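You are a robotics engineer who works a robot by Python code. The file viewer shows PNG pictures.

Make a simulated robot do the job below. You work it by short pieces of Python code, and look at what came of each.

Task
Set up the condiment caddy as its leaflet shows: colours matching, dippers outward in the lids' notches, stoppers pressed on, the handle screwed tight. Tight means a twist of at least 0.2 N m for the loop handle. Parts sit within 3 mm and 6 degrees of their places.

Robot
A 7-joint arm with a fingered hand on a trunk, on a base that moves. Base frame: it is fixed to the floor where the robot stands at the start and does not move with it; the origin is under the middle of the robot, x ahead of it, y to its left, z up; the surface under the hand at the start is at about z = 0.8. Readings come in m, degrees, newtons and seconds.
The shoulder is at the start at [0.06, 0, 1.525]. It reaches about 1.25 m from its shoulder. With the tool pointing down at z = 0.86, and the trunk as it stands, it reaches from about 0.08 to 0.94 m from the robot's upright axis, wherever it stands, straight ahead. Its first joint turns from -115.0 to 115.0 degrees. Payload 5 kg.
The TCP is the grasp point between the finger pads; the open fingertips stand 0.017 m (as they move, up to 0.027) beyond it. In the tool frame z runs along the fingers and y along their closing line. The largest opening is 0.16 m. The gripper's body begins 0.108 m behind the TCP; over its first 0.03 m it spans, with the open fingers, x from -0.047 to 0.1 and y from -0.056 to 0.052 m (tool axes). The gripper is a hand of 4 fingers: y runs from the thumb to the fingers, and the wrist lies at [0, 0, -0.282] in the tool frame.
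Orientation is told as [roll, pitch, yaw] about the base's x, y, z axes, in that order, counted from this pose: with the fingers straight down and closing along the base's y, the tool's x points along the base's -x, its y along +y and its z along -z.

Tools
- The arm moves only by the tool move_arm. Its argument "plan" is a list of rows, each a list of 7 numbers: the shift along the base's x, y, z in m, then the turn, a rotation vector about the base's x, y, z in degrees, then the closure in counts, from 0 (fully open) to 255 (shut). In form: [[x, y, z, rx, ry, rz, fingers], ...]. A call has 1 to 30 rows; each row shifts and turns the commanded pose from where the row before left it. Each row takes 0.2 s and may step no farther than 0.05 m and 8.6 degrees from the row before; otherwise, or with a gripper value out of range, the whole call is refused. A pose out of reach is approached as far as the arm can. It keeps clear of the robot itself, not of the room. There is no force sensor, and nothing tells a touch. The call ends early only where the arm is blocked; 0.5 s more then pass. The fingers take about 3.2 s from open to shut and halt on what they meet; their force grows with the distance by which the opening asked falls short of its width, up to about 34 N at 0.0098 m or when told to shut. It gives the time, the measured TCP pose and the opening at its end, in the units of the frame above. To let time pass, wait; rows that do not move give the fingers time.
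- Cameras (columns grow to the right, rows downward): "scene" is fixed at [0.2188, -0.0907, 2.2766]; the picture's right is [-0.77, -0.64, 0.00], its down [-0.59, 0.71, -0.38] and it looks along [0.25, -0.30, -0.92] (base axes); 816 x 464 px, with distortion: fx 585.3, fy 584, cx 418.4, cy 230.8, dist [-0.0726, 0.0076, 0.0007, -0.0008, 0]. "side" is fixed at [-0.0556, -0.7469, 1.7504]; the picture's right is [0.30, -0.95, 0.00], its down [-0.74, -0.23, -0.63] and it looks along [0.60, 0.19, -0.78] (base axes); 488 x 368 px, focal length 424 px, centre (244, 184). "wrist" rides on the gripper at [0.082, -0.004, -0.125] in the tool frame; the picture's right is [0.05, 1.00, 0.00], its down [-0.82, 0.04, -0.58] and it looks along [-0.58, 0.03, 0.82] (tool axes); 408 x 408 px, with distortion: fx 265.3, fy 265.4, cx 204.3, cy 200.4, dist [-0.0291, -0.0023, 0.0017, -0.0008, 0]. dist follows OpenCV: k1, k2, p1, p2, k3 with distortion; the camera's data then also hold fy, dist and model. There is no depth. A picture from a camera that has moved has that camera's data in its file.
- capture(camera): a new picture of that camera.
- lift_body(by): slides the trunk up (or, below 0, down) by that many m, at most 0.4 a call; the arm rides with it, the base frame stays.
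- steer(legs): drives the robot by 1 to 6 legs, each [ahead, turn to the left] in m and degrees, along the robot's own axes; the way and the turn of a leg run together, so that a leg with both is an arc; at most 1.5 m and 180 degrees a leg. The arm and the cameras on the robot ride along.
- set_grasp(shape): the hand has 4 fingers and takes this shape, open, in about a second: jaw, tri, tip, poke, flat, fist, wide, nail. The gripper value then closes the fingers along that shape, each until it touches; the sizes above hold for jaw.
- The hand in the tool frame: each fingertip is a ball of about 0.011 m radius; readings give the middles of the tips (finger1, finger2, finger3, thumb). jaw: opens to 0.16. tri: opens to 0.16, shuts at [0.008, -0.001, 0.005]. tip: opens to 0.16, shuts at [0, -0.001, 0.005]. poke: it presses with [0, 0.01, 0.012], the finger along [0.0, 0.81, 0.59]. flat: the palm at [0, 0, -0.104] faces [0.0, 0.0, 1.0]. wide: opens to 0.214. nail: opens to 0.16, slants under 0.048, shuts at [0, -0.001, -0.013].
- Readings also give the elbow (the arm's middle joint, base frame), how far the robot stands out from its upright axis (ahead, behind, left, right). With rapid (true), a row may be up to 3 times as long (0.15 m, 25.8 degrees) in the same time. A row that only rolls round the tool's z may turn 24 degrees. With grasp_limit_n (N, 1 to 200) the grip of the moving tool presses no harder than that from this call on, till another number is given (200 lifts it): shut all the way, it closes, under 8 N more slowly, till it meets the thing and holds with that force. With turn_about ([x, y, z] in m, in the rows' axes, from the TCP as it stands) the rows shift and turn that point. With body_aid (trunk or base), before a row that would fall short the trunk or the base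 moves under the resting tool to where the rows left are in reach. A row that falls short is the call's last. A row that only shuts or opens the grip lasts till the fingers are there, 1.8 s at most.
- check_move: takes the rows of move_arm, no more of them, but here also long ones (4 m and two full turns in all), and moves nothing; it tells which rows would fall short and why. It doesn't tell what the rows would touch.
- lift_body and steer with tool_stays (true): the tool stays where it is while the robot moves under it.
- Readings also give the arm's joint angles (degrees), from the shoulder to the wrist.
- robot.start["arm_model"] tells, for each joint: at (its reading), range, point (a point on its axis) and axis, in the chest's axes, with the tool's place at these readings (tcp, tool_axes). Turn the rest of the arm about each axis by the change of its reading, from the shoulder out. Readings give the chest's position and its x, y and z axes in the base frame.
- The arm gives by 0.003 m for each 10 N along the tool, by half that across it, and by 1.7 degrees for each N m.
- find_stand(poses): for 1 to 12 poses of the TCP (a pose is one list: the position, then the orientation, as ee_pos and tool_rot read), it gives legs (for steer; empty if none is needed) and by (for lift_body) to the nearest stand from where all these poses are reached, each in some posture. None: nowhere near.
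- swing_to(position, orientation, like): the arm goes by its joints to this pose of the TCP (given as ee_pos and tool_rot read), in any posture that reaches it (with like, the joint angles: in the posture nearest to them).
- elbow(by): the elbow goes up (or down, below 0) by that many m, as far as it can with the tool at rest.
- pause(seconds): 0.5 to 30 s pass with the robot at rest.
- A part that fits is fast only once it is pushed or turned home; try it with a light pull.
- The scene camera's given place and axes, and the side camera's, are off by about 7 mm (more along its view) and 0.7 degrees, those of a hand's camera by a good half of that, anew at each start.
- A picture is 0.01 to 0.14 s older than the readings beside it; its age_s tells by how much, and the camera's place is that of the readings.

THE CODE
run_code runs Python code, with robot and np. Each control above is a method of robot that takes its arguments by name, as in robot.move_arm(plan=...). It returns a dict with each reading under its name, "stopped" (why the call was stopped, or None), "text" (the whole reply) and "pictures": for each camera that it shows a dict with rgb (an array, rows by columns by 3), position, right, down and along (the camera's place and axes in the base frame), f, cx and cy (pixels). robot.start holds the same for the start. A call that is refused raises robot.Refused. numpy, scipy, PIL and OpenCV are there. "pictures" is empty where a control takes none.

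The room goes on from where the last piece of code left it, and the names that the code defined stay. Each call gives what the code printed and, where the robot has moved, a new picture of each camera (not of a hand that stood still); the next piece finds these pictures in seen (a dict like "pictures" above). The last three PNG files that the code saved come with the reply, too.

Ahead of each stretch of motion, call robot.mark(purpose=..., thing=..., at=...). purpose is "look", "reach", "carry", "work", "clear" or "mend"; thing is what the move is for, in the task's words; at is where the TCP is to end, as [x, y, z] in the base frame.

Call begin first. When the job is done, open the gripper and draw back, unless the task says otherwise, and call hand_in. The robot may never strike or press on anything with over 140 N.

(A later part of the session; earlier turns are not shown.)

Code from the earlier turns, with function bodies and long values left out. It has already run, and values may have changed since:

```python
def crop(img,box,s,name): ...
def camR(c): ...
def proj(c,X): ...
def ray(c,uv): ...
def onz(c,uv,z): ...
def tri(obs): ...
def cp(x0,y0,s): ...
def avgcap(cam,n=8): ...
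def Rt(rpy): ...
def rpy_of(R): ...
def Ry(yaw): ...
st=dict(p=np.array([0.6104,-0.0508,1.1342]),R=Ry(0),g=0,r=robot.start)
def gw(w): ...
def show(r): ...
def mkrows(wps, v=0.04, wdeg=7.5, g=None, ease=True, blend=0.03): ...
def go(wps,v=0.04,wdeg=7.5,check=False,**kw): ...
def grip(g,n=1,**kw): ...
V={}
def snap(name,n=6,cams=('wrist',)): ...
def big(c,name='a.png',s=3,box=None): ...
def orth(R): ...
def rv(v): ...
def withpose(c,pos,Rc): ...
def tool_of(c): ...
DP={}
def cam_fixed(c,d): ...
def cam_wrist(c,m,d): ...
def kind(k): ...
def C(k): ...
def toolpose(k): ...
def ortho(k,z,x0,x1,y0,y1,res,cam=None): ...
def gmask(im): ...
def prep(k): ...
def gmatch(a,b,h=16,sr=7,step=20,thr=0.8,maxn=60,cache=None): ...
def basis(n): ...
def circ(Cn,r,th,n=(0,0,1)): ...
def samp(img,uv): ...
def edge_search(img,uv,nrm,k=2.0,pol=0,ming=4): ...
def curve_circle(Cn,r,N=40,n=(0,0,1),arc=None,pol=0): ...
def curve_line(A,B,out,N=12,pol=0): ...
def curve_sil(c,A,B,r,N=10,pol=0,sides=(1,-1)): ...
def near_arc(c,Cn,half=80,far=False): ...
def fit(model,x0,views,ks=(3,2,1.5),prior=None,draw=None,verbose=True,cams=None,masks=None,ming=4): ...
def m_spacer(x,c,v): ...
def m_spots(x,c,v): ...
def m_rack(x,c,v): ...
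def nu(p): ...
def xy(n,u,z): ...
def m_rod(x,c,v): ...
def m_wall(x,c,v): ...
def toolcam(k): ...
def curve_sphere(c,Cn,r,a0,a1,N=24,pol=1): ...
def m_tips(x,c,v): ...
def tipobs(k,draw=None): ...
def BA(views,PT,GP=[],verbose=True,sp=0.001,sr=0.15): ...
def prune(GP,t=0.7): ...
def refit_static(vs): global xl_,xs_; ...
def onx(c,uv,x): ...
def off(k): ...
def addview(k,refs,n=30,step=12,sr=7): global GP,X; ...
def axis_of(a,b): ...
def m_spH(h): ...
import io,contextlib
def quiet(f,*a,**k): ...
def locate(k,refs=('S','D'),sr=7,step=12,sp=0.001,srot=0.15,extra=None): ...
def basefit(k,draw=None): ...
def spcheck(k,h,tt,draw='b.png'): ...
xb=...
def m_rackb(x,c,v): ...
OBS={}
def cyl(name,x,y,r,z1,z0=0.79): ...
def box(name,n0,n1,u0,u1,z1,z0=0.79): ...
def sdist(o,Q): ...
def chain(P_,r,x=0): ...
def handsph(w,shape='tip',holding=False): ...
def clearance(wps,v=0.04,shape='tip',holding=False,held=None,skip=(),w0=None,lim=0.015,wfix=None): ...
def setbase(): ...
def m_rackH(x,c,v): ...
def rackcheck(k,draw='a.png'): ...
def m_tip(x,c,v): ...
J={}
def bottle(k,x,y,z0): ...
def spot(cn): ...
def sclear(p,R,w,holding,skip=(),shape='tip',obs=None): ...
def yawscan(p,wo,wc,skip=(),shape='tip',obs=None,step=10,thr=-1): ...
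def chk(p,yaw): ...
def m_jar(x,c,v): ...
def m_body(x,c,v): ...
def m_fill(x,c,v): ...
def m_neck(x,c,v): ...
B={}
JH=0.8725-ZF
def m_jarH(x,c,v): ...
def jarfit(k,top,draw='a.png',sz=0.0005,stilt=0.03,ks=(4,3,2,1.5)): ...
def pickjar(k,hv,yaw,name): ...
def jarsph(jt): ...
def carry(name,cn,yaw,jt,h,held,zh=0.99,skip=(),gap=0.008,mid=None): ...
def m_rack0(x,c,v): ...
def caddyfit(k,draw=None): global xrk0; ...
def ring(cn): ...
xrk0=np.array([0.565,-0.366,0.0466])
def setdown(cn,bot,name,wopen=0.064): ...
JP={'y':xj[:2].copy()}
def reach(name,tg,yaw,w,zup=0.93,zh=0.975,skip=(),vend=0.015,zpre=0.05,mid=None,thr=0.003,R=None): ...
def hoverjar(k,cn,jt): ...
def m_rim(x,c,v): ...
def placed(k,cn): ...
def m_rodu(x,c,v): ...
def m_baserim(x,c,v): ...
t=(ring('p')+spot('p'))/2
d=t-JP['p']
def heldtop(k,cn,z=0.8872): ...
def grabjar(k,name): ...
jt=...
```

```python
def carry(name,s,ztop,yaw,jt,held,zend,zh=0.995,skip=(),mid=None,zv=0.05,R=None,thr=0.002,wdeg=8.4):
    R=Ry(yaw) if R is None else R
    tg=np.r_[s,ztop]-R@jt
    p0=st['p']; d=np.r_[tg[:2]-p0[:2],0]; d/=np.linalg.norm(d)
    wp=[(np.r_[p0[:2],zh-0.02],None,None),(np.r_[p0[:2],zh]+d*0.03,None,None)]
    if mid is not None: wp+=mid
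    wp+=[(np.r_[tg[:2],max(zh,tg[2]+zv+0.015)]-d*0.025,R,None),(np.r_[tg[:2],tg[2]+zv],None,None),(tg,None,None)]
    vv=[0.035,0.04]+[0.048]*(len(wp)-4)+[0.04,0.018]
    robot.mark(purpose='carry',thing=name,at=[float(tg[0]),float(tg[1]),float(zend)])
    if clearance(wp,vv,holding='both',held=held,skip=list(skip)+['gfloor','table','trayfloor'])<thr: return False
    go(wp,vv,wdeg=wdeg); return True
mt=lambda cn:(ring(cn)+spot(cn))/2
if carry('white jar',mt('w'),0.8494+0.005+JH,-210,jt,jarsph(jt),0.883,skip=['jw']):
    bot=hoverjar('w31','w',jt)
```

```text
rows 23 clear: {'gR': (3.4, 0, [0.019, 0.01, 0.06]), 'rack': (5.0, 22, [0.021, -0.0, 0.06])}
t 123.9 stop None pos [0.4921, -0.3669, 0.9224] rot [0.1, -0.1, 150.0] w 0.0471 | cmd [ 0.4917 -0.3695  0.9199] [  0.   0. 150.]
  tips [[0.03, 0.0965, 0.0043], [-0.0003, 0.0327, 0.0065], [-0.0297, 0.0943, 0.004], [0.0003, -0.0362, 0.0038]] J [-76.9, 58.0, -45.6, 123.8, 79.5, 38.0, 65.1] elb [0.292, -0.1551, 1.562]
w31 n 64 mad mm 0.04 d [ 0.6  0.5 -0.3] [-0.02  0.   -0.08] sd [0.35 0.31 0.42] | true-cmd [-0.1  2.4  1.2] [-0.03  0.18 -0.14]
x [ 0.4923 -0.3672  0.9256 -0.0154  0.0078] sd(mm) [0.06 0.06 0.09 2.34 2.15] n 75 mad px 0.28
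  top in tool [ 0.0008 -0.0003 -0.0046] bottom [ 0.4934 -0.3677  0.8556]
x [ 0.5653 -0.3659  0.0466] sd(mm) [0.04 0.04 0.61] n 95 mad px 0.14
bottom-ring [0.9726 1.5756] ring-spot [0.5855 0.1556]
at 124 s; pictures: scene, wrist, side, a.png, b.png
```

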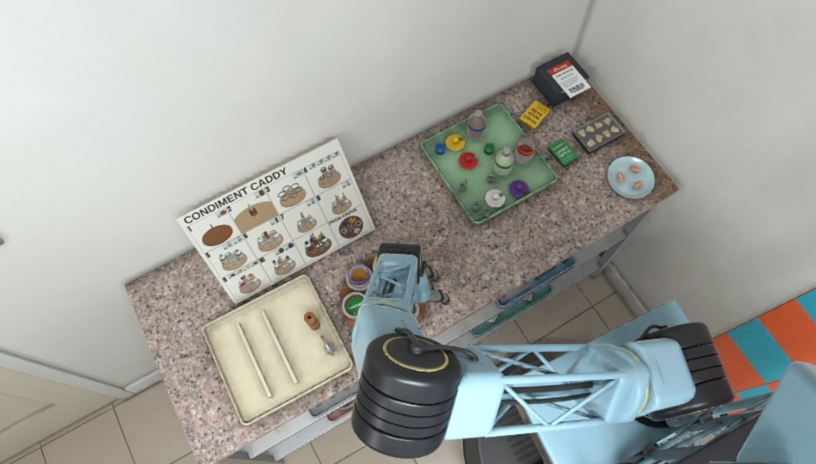

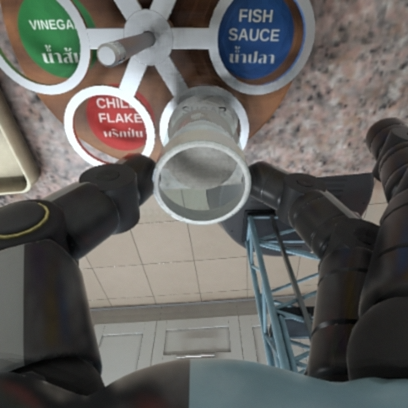

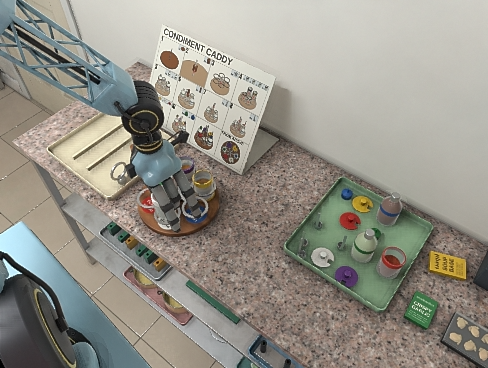

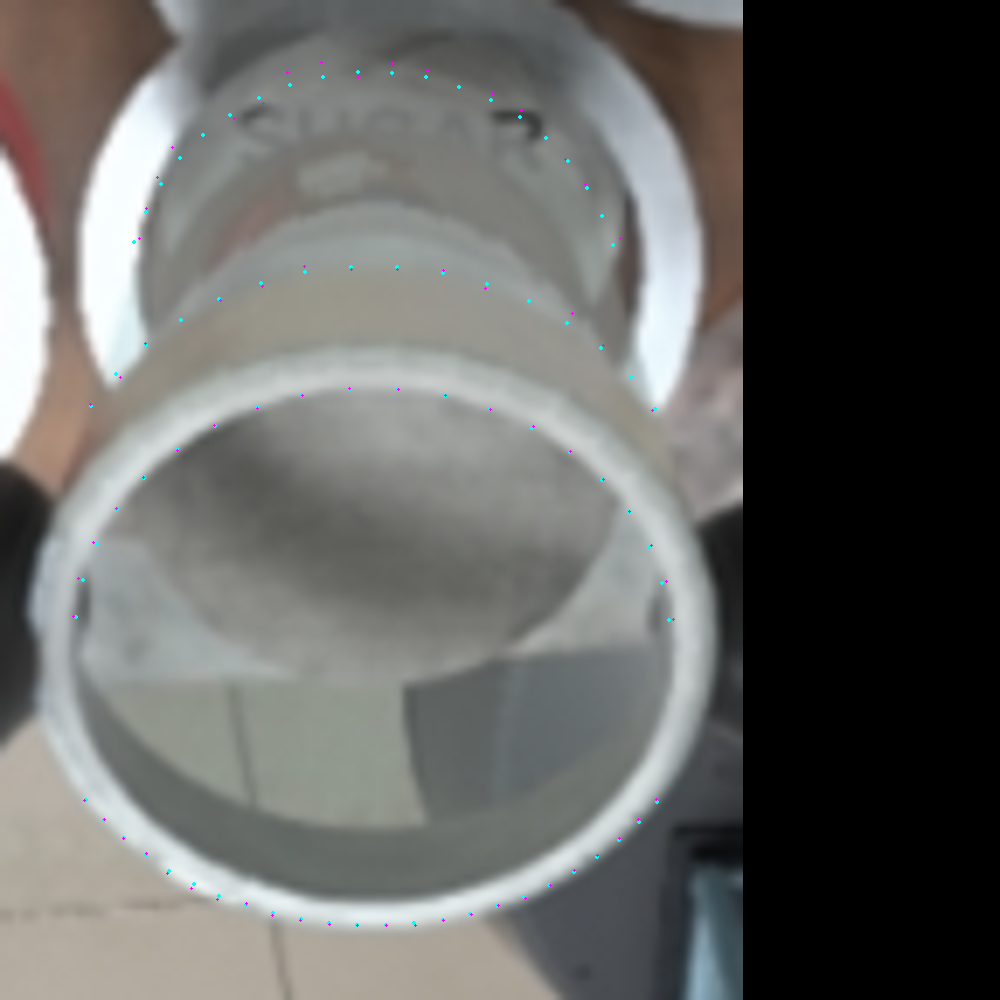

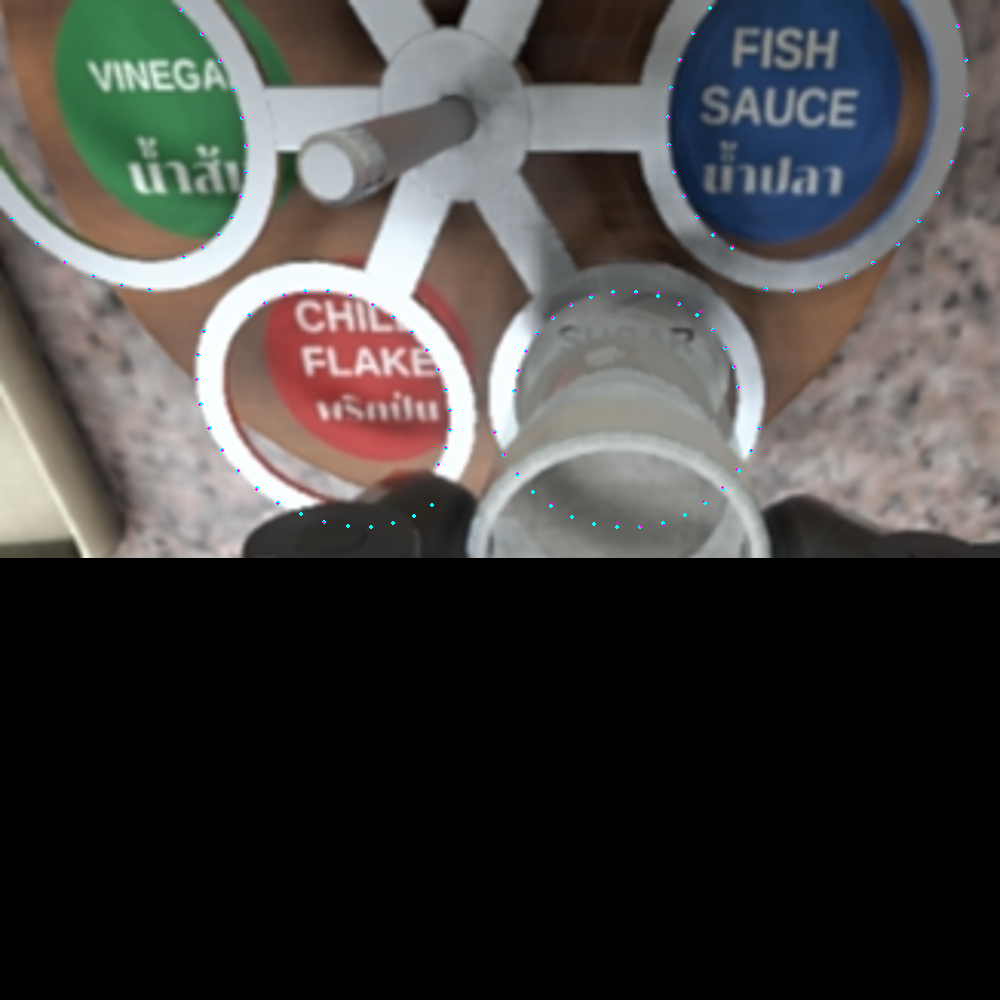

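```python
def setdown(cn,pos,zbot,k,name,fitf,wopen=0.064):
    d=mt(cn)-pos; p0=st['p'].copy(); dz=0.8174-zbot
    go([(p0+np.r_[d,-0.003],None,None),(p0+np.r_[d,dz+0.002],None,None)],v=[0.003,0.011])
    pos,zbot=fitf(k); d=mt(cn)-pos; print('rest',d*1000,zbot)
    if np.linalg.norm(d)>0.003 or zbot>0.823: print('CHECK'); return False
    if np.linalg.norm(d)<0.0006: d*=0
    go([(st['p']+np.r_[d*0.9,0.8174-zbot],None,None)],v=0.003)
    robot.mark(purpose='clear',thing=name,at=[float(p0[0]),float(p0[1]),0.975])
    grip(gw(wopen)); return True
def jf(cn):
    def f(k):
        x=heldtop(k,cn); return x[:2],x[2]-0.0698
    return f
if setdown('w',np.array([0.4927,-0.3674]),0.8557,'w32','white jar',jf('w')): placed('w33','w')
```

```text
t 125.5 stop None pos [0.4891, -0.3707, 0.885] rot [0.1, -0.1, 150.0] w 0.0471 | cmd [ 0.4911 -0.3715  0.8836] [  0.   0. 150.]
  tips [[0.03, 0.0965, 0.0043], [-0.0003, 0.0327, 0.0065], [-0.0297, 0.0943, 0.004], [0.0003, -0.0362, 0.0038]] J [-74.5, 61.4, -42.2, 122.7, 84.7, 36.3, 60.8] elb [0.3107, -0.154, 1.5391]
w32 n 26 mad mm 0.04 d [ 0.4  1.  -0.2] [ 0.06 -0.01 -0.01] sd [0.38 0.3  0.57] | true-cmd [-1.8  1.3  0.8] [-0.02  0.15 -0.04]
x [ 0.565  -0.3657  0.0629] sd(mm) [0.03 0.04 0.55] n 83 mad px 0.13
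x [ 0.4901 -0.3706  0.8887] sd(mm) [0.07 0.07 0.09] n 58 mad px 0.51
top z 0.8889 top-spot [-1.7639 -1.1242] top-ring [-2.1725 -0.3391]
rest [1.9682 0.7317] 0.8189398334658992
t 126.0 stop None pos [0.4909, -0.3694, 0.8831] rot [0.1, -0.1, 150.0] w 0.0471 | cmd [ 0.4929 -0.3708  0.8821] [  0.   0. 150.]
  tips [[0.03, 0.0965, 0.0043], [-0.0003, 0.0327, 0.0065], [-0.0297, 0.0943, 0.004], [0.0003, -0.0362, 0.0038]] J [-74.4, 61.6, -42.2, 122.3, 84.6, 36.4, 61.2] elb [0.3135, -0.1547, 1.5352]
t 127.7 stop None pos [0.492, -0.3705, 0.8834] rot [0.1, -0.1, 150.0] w 0.0643 | cmd [ 0.4929 -0.3708  0.8821] [  0.   0. 150.]
  tips [[0.0307, 0.1217, -0.0109], [-0.0002, 0.0419, 0.0052], [-0.0303, 0.1237, -0.0143], [-0.0002, -0.045, 0.0048]] J [-74.4, 61.6, -42.1, 122.4, 84.7, 36.3, 61.0] elb [0.3135, -0.1547, 1.5352]
w33 n 39 mad mm 0.04 d [ 0.1  0.4 -0.4] [-0.01 -0.01 -0.05] sd [0.31 0.27 0.54] | true-cmd [-1.7  1.4  0.6] [-0.11  0.13 -0.01]
x [ 0.565  -0.3654  0.0624] sd(mm) [0.03 0.04 0.54] n 94 mad px 0.14
x [ 0.4921 -0.3694  0.887 ] sd(mm) [0.06 0.06 0.09] n 56 mad px 0.33
top-spot [0.2219 0.1169]
at 128 s; pictures: scene, wrist, side
```

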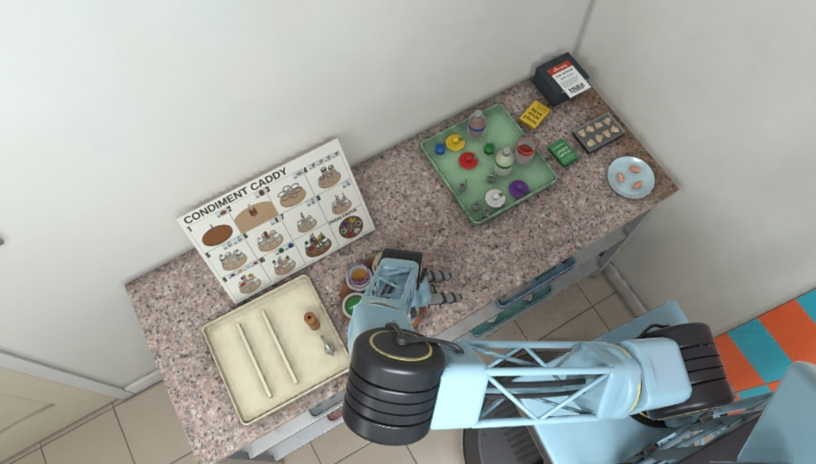

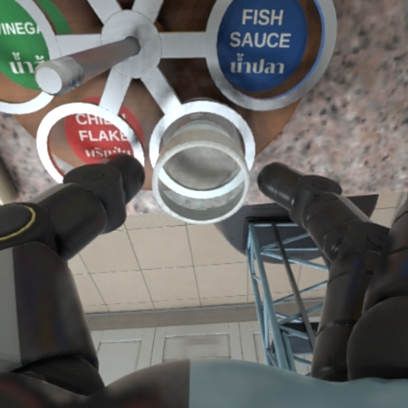

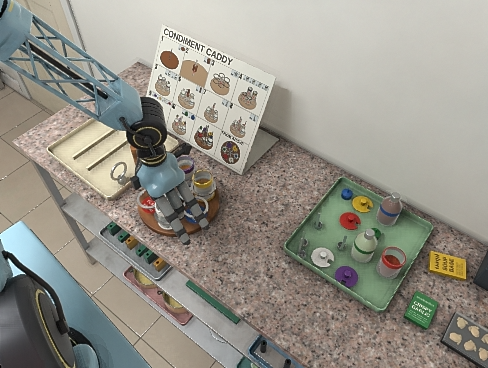

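```python
if reach('red jar',np.r_[J['jr'][:2],0.865],-272,0.065,skip=['jr','jw']):
    xj,jt,_=grabjar('jr','w34')
    if abs(jt[0])<0.003 and 0.044<st['r']['grip_width']<0.053:
        if carry('red jar',mt('r'),0.8494+0.004+JH,-275,jt,jarsph(jt),0.881,skip=['jr']):
            bot=hoverjar('w35','r',jt)
```

```text
rows 22 clear: {}
t 132.6 stop None pos [0.5187, -0.9407, 0.8651] rot [0.2, 0.1, 88.0] w 0.0648 | cmd [ 0.5193 -0.9393  0.865 ] [ 0.  0. 88.]
  tips [[0.0307, 0.1258, -0.0146], [0.0001, 0.0428, 0.0063], [-0.0298, 0.1245, -0.0151], [-0.0002, -0.045, 0.0048]] J [-21.3, 79.0, -55.4, 91.6, 77.5, 55.7, 92.4] elb [0.4719, -0.5529, 1.4003]
t 134.1 stop None pos [0.5189, -0.9404, 0.8649] rot [0.2, 0.1, 88.1] w 0.0487 | cmd [ 0.5193 -0.9393  0.865 ] [ 0.  0. 88.]
  tips [[0.0294, 0.1135, -0.005], [-0.0001, 0.0341, 0.0058], [-0.0295, 0.1143, -0.0057], [0.0001, -0.0365, 0.0039]] J [-21.3, 78.9, -55.4, 91.7, 77.5, 55.7, 92.3] elb [0.4745, -0.5532, 1.3994]
w34 n 149 mad mm 0.04 d [ 1.8  0.8 -0.2] [ 0.08 -0.   -0.05] sd [0.24 0.13 0.19] | true-cmd [ 0.7 -0.  -0.4] [-0.07  0.23  0.  ]
x [ 0.5201 -0.9393  0.8723 -0.0001  0.0016] sd(mm) [0.07 0.04 0.04 1.66 1.13] n 80 mad px 0.19
  top in tool [-0.0001 -0.0001 -0.0077] bottom [ 0.5201 -0.9394  0.8023]
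rows 23 clear: {'rod': (9.0, 17, [-0.001, -0.021, 0.056]), 'gR': (6.5, 0, [0.018, 0.01, 0.056]), 'rack': (4.0, 22, [0.021, -0.0, 0.056])}
t 139.4 stop None pos [0.5253, -0.3034, 0.9163] rot [-0.1, -0.1, 84.8] w 0.0487 | cmd [ 0.525  -0.3048  0.9157] [ 0.  0. 85.]
  tips [[0.0301, 0.0972, 0.0035], [0.0, 0.0335, 0.0059], [-0.0301, 0.0952, 0.0052], [0.0001, -0.0357, 0.0019]] J [-86.4, 66.5, -53.5, 116.8, 81.5, 48.2, 139.2] elb [0.2551, -0.0846, 1.5002]
no matches
x [ 0.5253 -0.3033  0.923  -0.0097 -0.    ] sd(mm) [0.08 0.06 0.1  1.83 1.29] n 76 mad px 0.31
  top in tool [-0.0001 -0.0002 -0.0075] bottom [ 0.5259 -0.3033  0.853 ]
x [ 0.5645 -0.3653  0.0603] sd(mm) [0.04 0.04 0.64] n 92 mad px 0.15
bottom-ring [1.632  1.1584] ring-spot [-1.2683  0.2944]
at 139 s; pictures: scene, wrist, side, a.png, b.png
```

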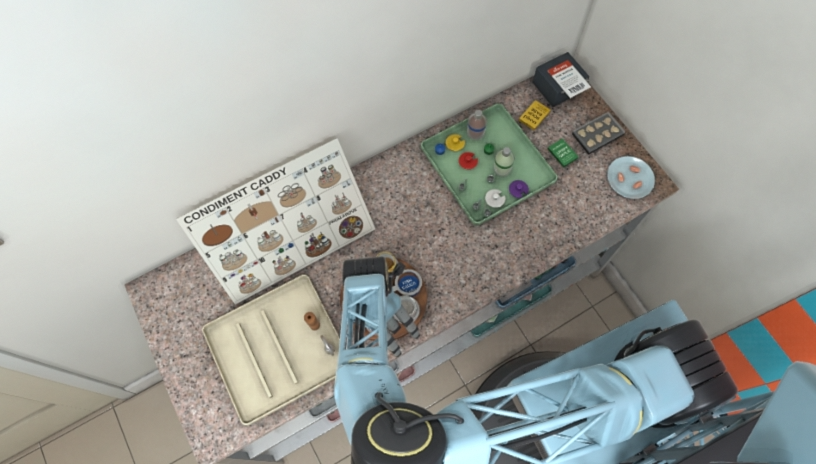

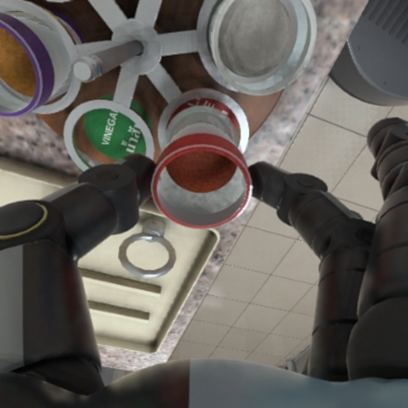

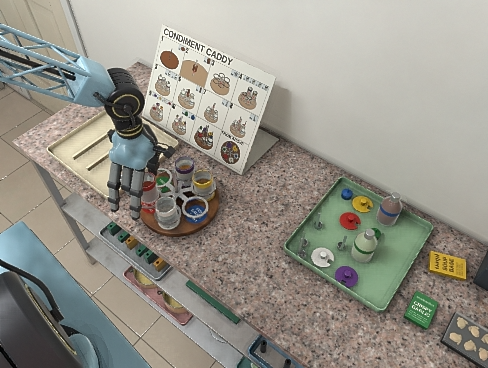

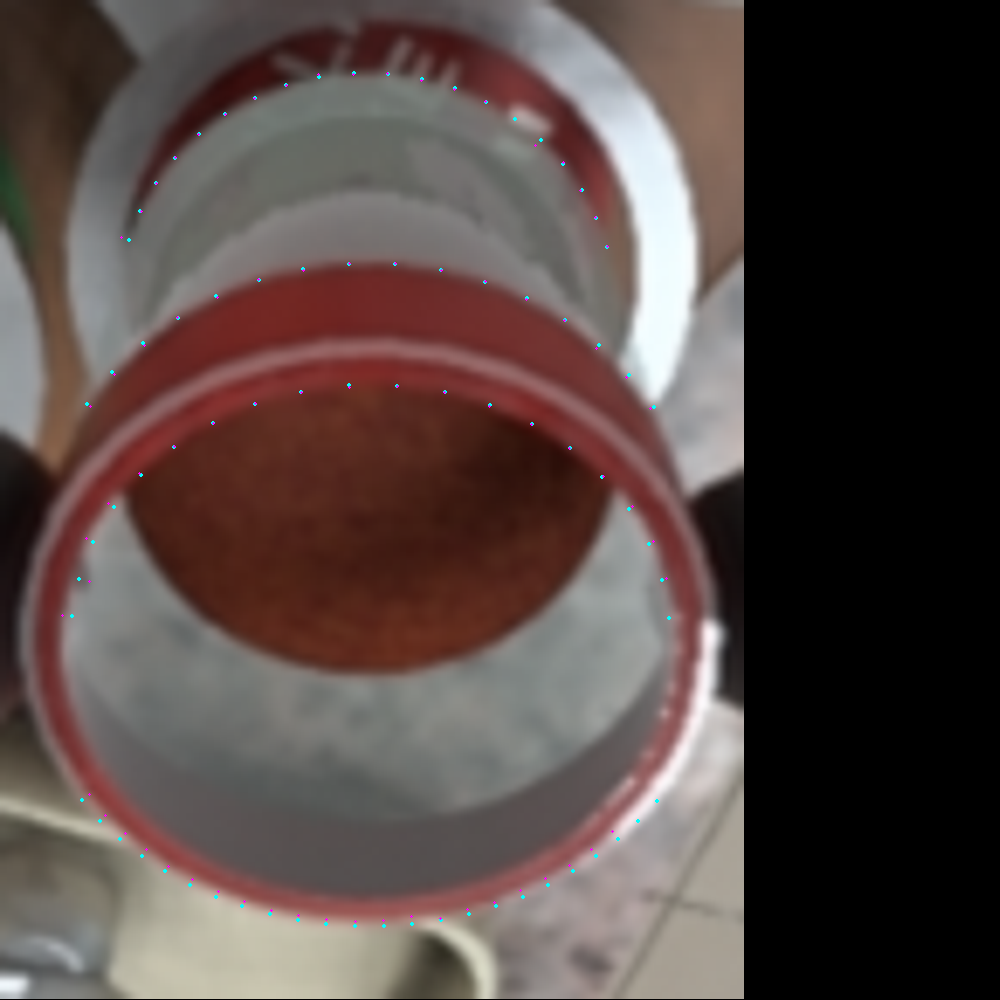

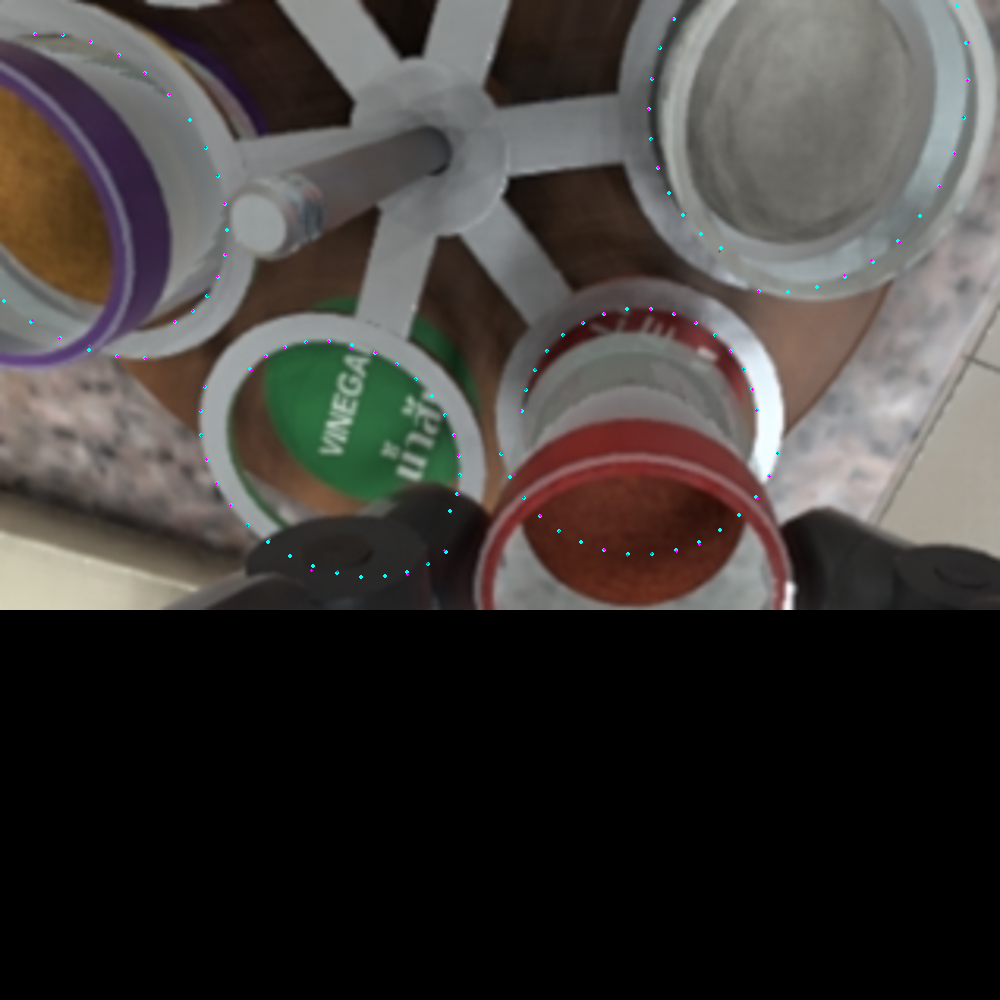

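```python
def locate_model(k,curves,draw=None,ks=(4,3,2,1.5),ne=0,x0e=(),pe=None,srot=0.12):
    p,R=toolpose(k); d0=DP.get(k,np.zeros(6)).copy()
    def m(x,c,v):
        Rw=rv(x[3:6]); return [tuple((q[i]-p)@Rw.T+p+x[:3] for i in range(3))+(q[3],) for q in curves(x[6:],c)]
    pr=lambda x:np.r_[(d0[:3]-x[:3])/0.001,(d0[3:]-x[3:6])/np.radians(srot),pe(x[6:]) if pe else []]
    x=quiet(fit,m,[0]*6+list(x0e),[k],ks=ks,ming=2,prior=pr,draw=draw)
    DP[k]=d0-x[:6]; p,R=toolpose(k)
    print(k,'model d',(DP[k][:3]*1000).round(1),np.degrees(DP[k][3:]).round(2),'| true-cmd',((p-V[k]['cp'])*1000).round(1),x[6:]); return x[6:]
ROD=np.array([0.5646,-0.3664])
def caddy_curves(e,c):
    L=m_rack0([*xrk0[:2],e[0]],c,None)+curve_sil(c,[*ROD,0.86],[*ROD,0.92],0.004,16)
    for cn,q in JP.items():
        if cn in 'ypwr': L+=m_rim([*q,0.8872],c,None)
    return L
_loc=locate
def locate2(k,**kw):
    DP.pop(k,None); s=io.StringIO()
    with contextlib.redirect_stdout(s): _loc(k,**kw)
    t=s.getvalue(); print(t,end='')
    n=0 if 'no matches' in t else int(t.split(' n ')[1].split()[0])
    if n<25 and np.linalg.norm(V[k]['cp'][:2]-ROD)<0.15: locate_model(k,caddy_curves,x0e=[xrk0[2]])
locate=locate2
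xrk0=np.array([0.5650,-0.3655,0.0624])
locate('w35'); p,R=toolpose('w35'); xj,jt2,bot=jarfit('w35',p+R@jt); caddyfit('w35'); print('bottom-ring',(bot[:2]-ring('r'))*1000,'ring-spot',(ring('r')-spot('r'))*1000)
if setdown('r',bot[:2]*0.5+xj[:2]*0.5,bot[2],'w36','red jar',jf('r')): placed('w37','r')
```

```text
no matches
w35 model d [ 0.6 -0.4  0.7] [-0.01  0.1  -0.06] | true-cmd [0.6 1.  0.5] [0.0584]
x [ 0.5258 -0.3036  0.9237 -0.0077  0.0001] sd(mm) [0.08 0.06 0.1  1.83 1.3 ] n 76 mad px 0.32
  top in tool [-0.0001 -0.0002 -0.0075] bottom [ 0.5264 -0.3037  0.8537]
x [ 0.565  -0.3656  0.0587] sd(mm) [0.05 0.05 0.69] n 92 mad px 0.23
bottom-ring [1.4956 1.0242] ring-spot [-0.6995  0.0457]
t 141.0 stop None pos [0.5252, -0.3045, 0.88] rot [-0.1, -0.1, 84.9] w 0.0487 | cmd [ 0.5242 -0.3058  0.8814] [ 0.  0. 85.]
  tips [[0.0301, 0.0972, 0.0035], [0.0, 0.0335, 0.0059], [-0.0301, 0.0952, 0.0052], [0.0001, -0.0357, 0.0019]] J [-84.9, 69.1, -50.8, 115.6, 84.8, 46.7, 137.4] elb [0.2641, -0.0834, 1.476]
no matches
w36 model d [0.5 0.2 0.8] [ 0.    0.03 -0.03] | true-cmd [ 0.7  1.8 -0.5] [0.06]
x [ 0.5649 -0.3656  0.0603] sd(mm) [0.05 0.04 0.65] n 83 mad px 0.24
x [ 0.5252 -0.3038  0.8886] sd(mm) [0.08 0.06 0.09] n 54 mad px 0.29
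top z 0.8885 top-spot [-0.3446  0.8846] top-ring [0.4896 0.9528]
rest [-0.0725 -0.9187] 0.818797614576562
t 141.4 stop None pos [0.525, -0.3056, 0.8789] rot [-0.1, -0.1, 84.8] w 0.0487 | cmd [ 0.5241 -0.3067  0.88  ] [ 0.  0. 85.]
  tips [[0.0301, 0.0972, 0.0035], [0.0, 0.0335, 0.0059], [-0.0301, 0.0952, 0.0052], [0.0001, -0.0357, 0.0019]] J [-84.8, 69.2, -50.7, 115.6, 85.0, 46.6, 137.1] elb [0.2649, -0.0854, 1.4738]
t 143.0 stop None pos [0.5236, -0.3059, 0.879] rot [-0.1, -0.1, 84.9] w 0.0645 | cmd [ 0.5241 -0.3067  0.88  ] [ 0.  0. 85.]
  tips [[0.0299, 0.1224, -0.0141], [-0.0001, 0.0414, 0.0053], [-0.0301, 0.1244, -0.0142], [-0.0005, -0.0444, 0.0041]] J [-84.8, 69.2, -50.7, 115.7, 85.1, 46.5, 137.0] elb [0.2649, -0.0854, 1.4738]
no matches
w37 model d [0.6 1.  0.2] [ 0.    0.1  -0.08] | true-cmd [ 0.1  0.9 -0.8] [0.061]
x [ 0.5649 -0.3657  0.0606] sd(mm) [0.04 0.04 0.59] n 84 mad px 0.2
x [ 0.5255 -0.3055  0.8872] sd(mm) [0.07 0.06 0.09] n 58 mad px 0.21
top-spot [-0.0501 -0.7739]
at 143 s; pictures: scene, wrist, side, a.png
```

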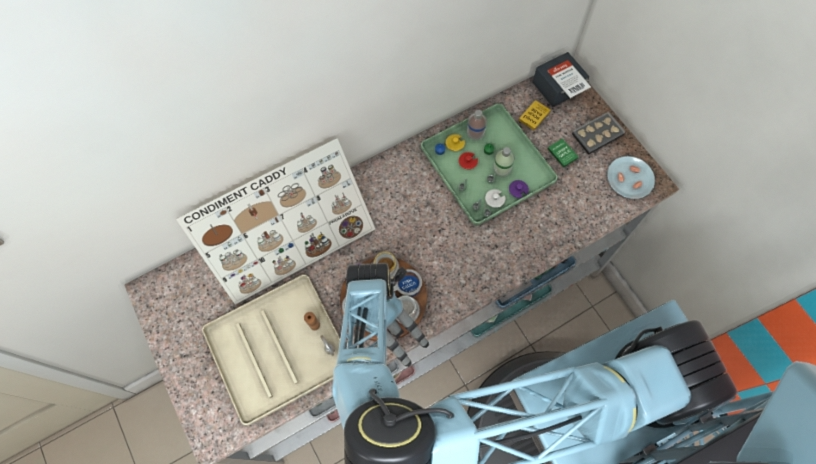

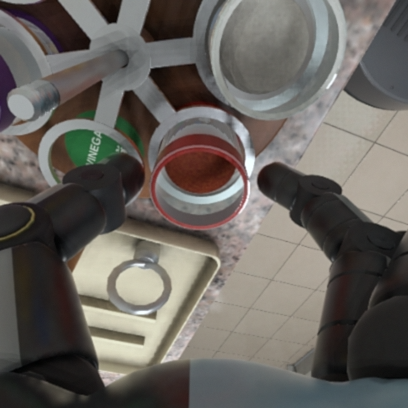

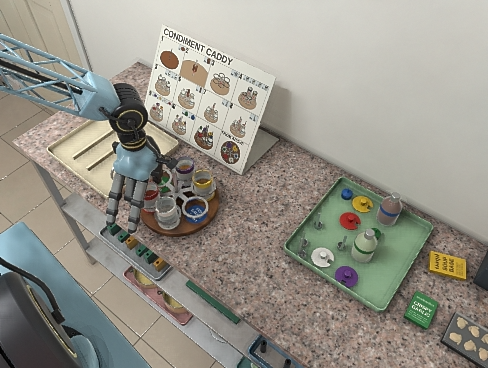

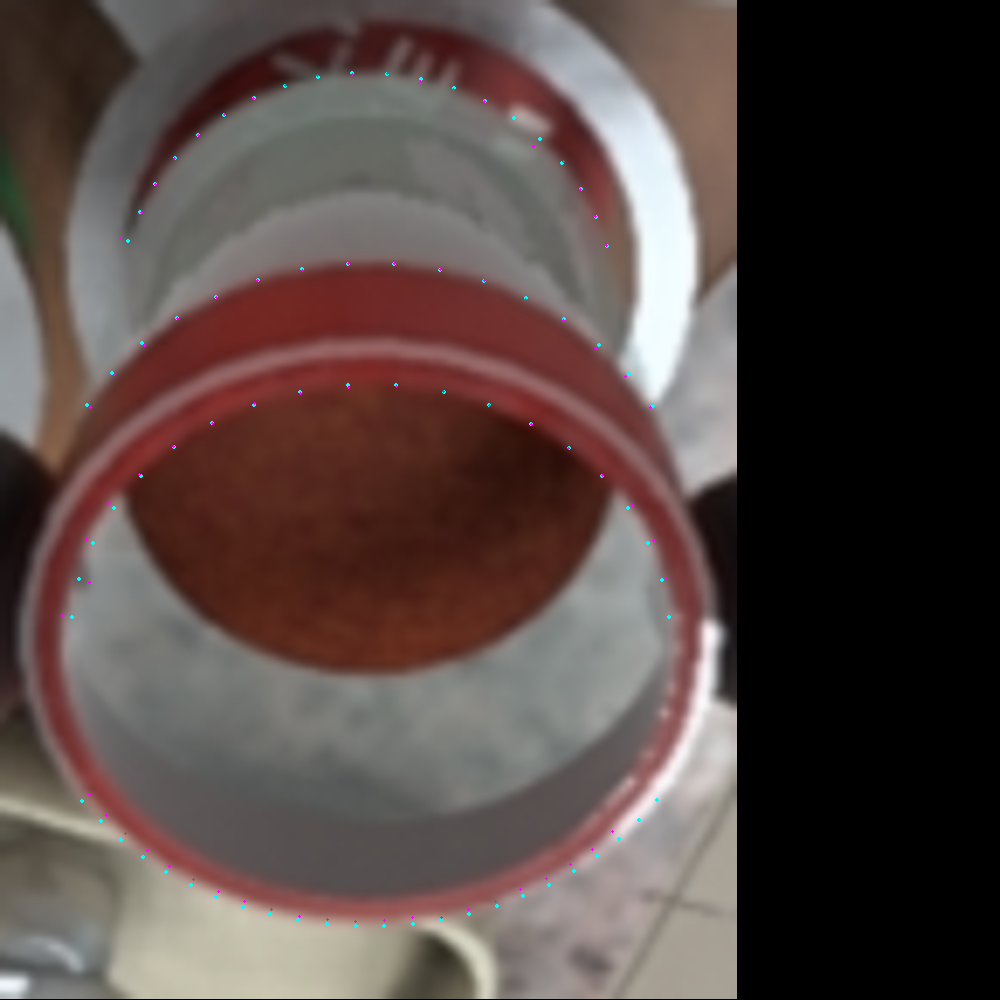

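```python
O=dict(OBS)
for k in ['bg','bb']:
    sk=[k,k+'2',k+'3']
    print(k,'pick'); yawscan([*B[k][:2],0.9045],0.036,0.02,sk,obs=O,thr=0.012)
    for s in sk: O.pop(s)
    s=spot(k[1]); print(k,'place'); yawscan([*s,0.9194],0.036,0.02,obs=O,thr=0.012)
    O[k]=('cyl',*s,0.0268,0.79,0.884); O[k+'3']=('cyl',*s,0.011,0.79,0.9205)
```

```text
bg pick
-290:25 -280:28 -270:24 -260:21 -250:18 -240:14 -140:13 -110:14 -80:22 -70:19 -60:15 40:14 50:18 60:21
bg place
-290:16 -280:16 -270:17 -260:16 -250:16 -170:12 -160:16 -150:17 -140:17 -130:16 -120:16 -110:19 -100:20 -90:19 -80:19 -70:20 -60:22 -50:15 0:18 10:20 20:19 30:18 40:19 50:19 60:17
bb pick
-260:16 -250:13 -30:27 -20:28 -10:28 0:28 10:26 20:24 30:22 40:16
bb place
-290:19 -280:20 -270:19 -260:20 -250:21 -240:21 -230:14 -180:18 -170:21 -160:20 -150:19 -140:19 -130:20 -120:17 -110:16 -100:16 -90:17 -80:16 -70:16 10:13 20:16 30:17 40:16 50:16 60:16
at 143 s; pictures: none, as the robot has not moved
```

```python
def m_botH(x,c,v):
    top=np.array(x[:3]); n=axis_of(x[3],x[4]); cc=lambda h,r,N,half,far=False:curve_circle(top-n*h,r,N,n=n,arc=near_arc(c,top-n*h,half,far))
    return [cc(0,0.0105,16,60,True),cc(0.015,0.0108,10,55),cc(0.043,0.0266,20,65),cc(0.0555,0.0266,20,65),cc(0.099,0.0265,20,70)]
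def botfit(k,top,draw='a.png',sz=0.0003,ks=(4,3,2,1.5),m=None):
    x=fit(m or m_botH,[*top,0,0],[k],ks=ks,draw=draw,ming=2,prior=lambda x:[(x[2]-top[2])/sz*5,x[3]/0.03,x[4]/0.03]); p,R=toolpose(k)
    bot=x[:3]-axis_of(x[3],x[4])*0.103; print('  top in tool',R.T@(x[:3]-p),'bottom',bot); return x,R.T@(x[:3]-p),bot
if reach('green bottle',np.r_[B['bg'][:2],0.9048],-272,0.04,skip=['bg','bg2','bg3','jr'],zpre=0.045):
    snap('w38'); locate('w38'); x,bt,_=botfit('w38',B['bg'][:3])
```

```text
rows 21 clear: {}
t 147.6 stop None pos [0.5448, -0.8706, 0.9039] rot [0.1, -0.1, 87.9] w 0.0386 | cmd [ 0.5456 -0.8722  0.9048] [ 0.  0. 88.]
  tips [[0.0304, 0.1239, -0.0153], [-0.0004, 0.0299, 0.0068], [-0.0297, 0.124, -0.0149], [0.0, -0.0334, 0.004]] J [-29.4, 74.9, -57.1, 97.1, 76.5, 56.4, 96.1] elb [0.476, -0.4854, 1.4324]
w38 n 160 mad mm 0.05 d [ 1.9 -0.3  0.3] [-0.02  0.01 -0.07] sd [0.14 0.08 0.12] | true-cmd [ 0.6  1.7 -1.6] [-0.03  0.15 -0.01]
x [ 0.5455 -0.872   0.9055  0.0013  0.0015] sd(mm) [0.1  0.07 0.06 1.63 1.17] n 81 mad px 0.14
  top in tool [ 0.0015  0.0006 -0.0022] bottom [ 0.5454 -0.8721  0.8025]
at 148 s; pictures: scene, wrist, side, a.png
```

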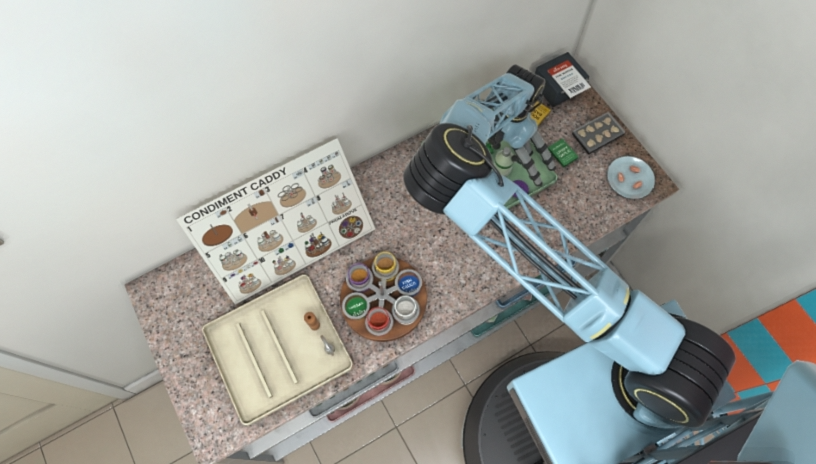

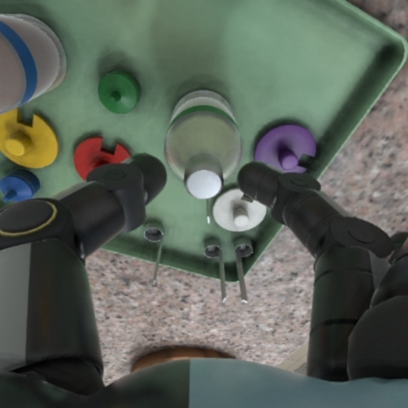

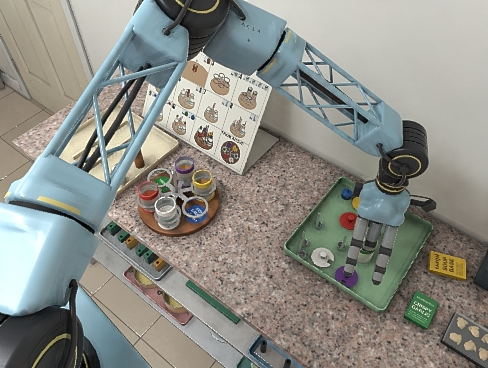

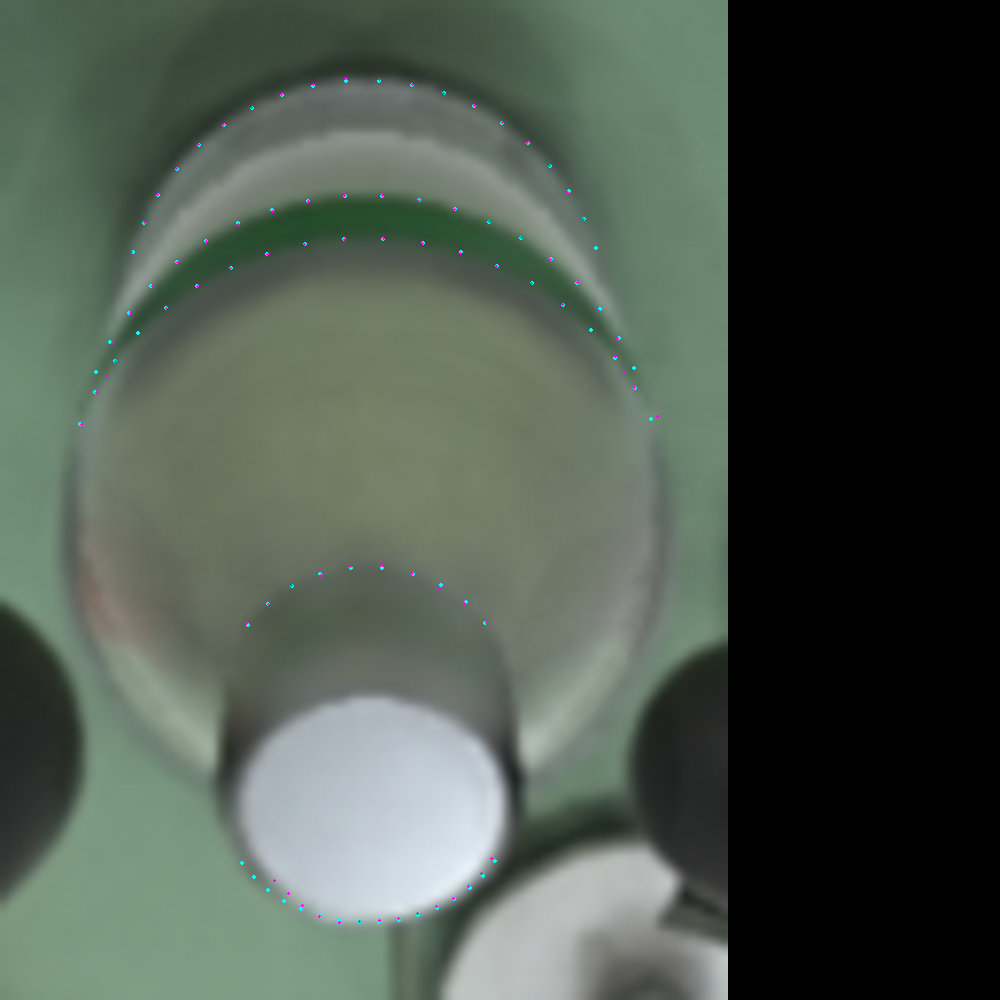

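```python
def botsph(jt):
    L=[]
    for z in (0.035,0.065,0.097):
        for a in np.arange(0,6.28,0.52): L.append([jt[0]+0.021*np.cos(a),jt[1]+0.021*np.sin(a),jt[2]+z,0.006])
    return np.array(L)
def center_close(k,t_tool,want,w1,lim):
    p,R=toolpose(k); d=R@(np.array(t_tool)-np.array(want))
    if np.linalg.norm(d)>0.0007: go([(st['p']+d*0.9,None,gw(w1))],v=0.004)
    grip(255,grasp_limit_n=lim)
center_close('w38',bt,[0,0,-0.0015],0.03,20)
snap('w39'); locate('w39'); x,bt,_=botfit('w39',B['bg'][:3])
def hoverbot(k,cn):
    snap(k); locate(k); p,R=toolpose(k); x,_,bot=botfit(k,p+R@bt); caddyfit(k,'b.png'); print('bottom-ring',(bot[:2]-ring(cn))*1000,'top-ring',(x[:2]-ring(cn))*1000,'ring-spot',(ring(cn)-spot(cn))*1000); return x,bot
if abs(bt[0])<0.002 and carry('green bottle',mt('g'),0.8494+0.004+0.103,-150,bt,botsph(bt),0.92,zh=1.015,zv=0.045,skip=['bg','bg2','bg3'],mid=[([0.635,-0.40,1.02],Ry(-160),None)]):
    x,bot=hoverbot('w40','g')
```

```text
t 148.3 stop None pos [0.5451, -0.8729, 0.9044] rot [0.1, 0.0, 88.0] w 0.0311 | cmd [ 0.545  -0.8735  0.9055] [ 0.  0. 88.]
  tips [[0.03, 0.1204, -0.0111], [0.0, 0.0226, 0.0047], [-0.0286, 0.124, -0.0139], [-0.0002, -0.0269, 0.0025]] J [-29.2, 74.8, -57.2, 97.0, 76.3, 56.5, 96.2] elb [0.4726, -0.4879, 1.4319]
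t 149.8 stop None pos [0.5446, -0.8726, 0.9039] rot [0.1, 0.0, 88.0] w 0.0181 | cmd [ 0.545  -0.8735  0.9055] [ 0.  0. 88.]
  tips [[0.0304, 0.1071, -0.0014], [0.0001, 0.0178, 0.0063], [-0.0309, 0.107, -0.0014], [0.0001, -0.0215, 0.003]] J [-29.2, 74.9, -57.2, 97.0, 76.3, 56.5, 96.2] elb [0.4718, -0.4861, 1.4318]
w39 n 160 mad mm 0.05 d [1.1 0.9 0.7] [ 0.07  0.05 -0.1 ] sd [0.16 0.11 0.15] | true-cmd [ 1.3  1.1 -1.4] [-0.05  0.19  0.01]
x [ 0.5464 -0.872   0.9055 -0.005   0.0004] sd(mm) [0.1  0.07 0.06 1.64 1.14] n 80 mad px 0.11
  top in tool [-0.0004 -0.0001 -0.0014] bottom [ 0.547  -0.872   0.8025]
rows 26 clear: {'rod': (14.7, 21, [-0.021, 0.0, 0.096]), 'd3': (6.1, 0, [-0.021, 0.0, 0.034]), 'rack': (4.0, 25, [0.021, -0.0, 0.096])}
t 155.3 stop None pos [0.5989, -0.299, 0.9569] rot [-0.3, -0.1, -150.1] w 0.018 | cmd [ 0.5984 -0.3008  0.955 ] [   0.    0. -150.]
  tips [[0.0294, 0.0956, 0.0039], [0.0001, 0.0178, 0.0063], [-0.0299, 0.0963, 0.0041], [0.0001, -0.0215, 0.003]] J [-74.2, 57.0, -42.7, 106.9, 59.4, 41.9, 29.5] elb [0.3002, -0.1696, 1.5699]
w40 n 148 mad mm 0.05 d [-0.7  0.4  0.6] [-0.02 -0.03 -0.05] sd [0.22 0.17 0.17] | true-cmd [0.  2.2 1.5] [ 0.26  0.13 -0.12]
x [ 0.5982 -0.2989  0.9579  0.0064 -0.0207] sd(mm) [0.09 0.09 0.06 1.48 1.58] n 81 mad px 0.15
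  top in tool [-0.0003  0.0001 -0.0014] bottom [ 0.5975 -0.2968  0.8549]
x [ 0.5651 -0.3654  0.0627] sd(mm) [0.05 0.06 0.77] n 134 mad px 0.25
bottom-ring [-0.0345  3.3486] top-ring [0.6275 1.2185] ring-spot [-0.9782  1.4259]
at 155 s; pictures: scene, wrist, side, a.png, b.png
```

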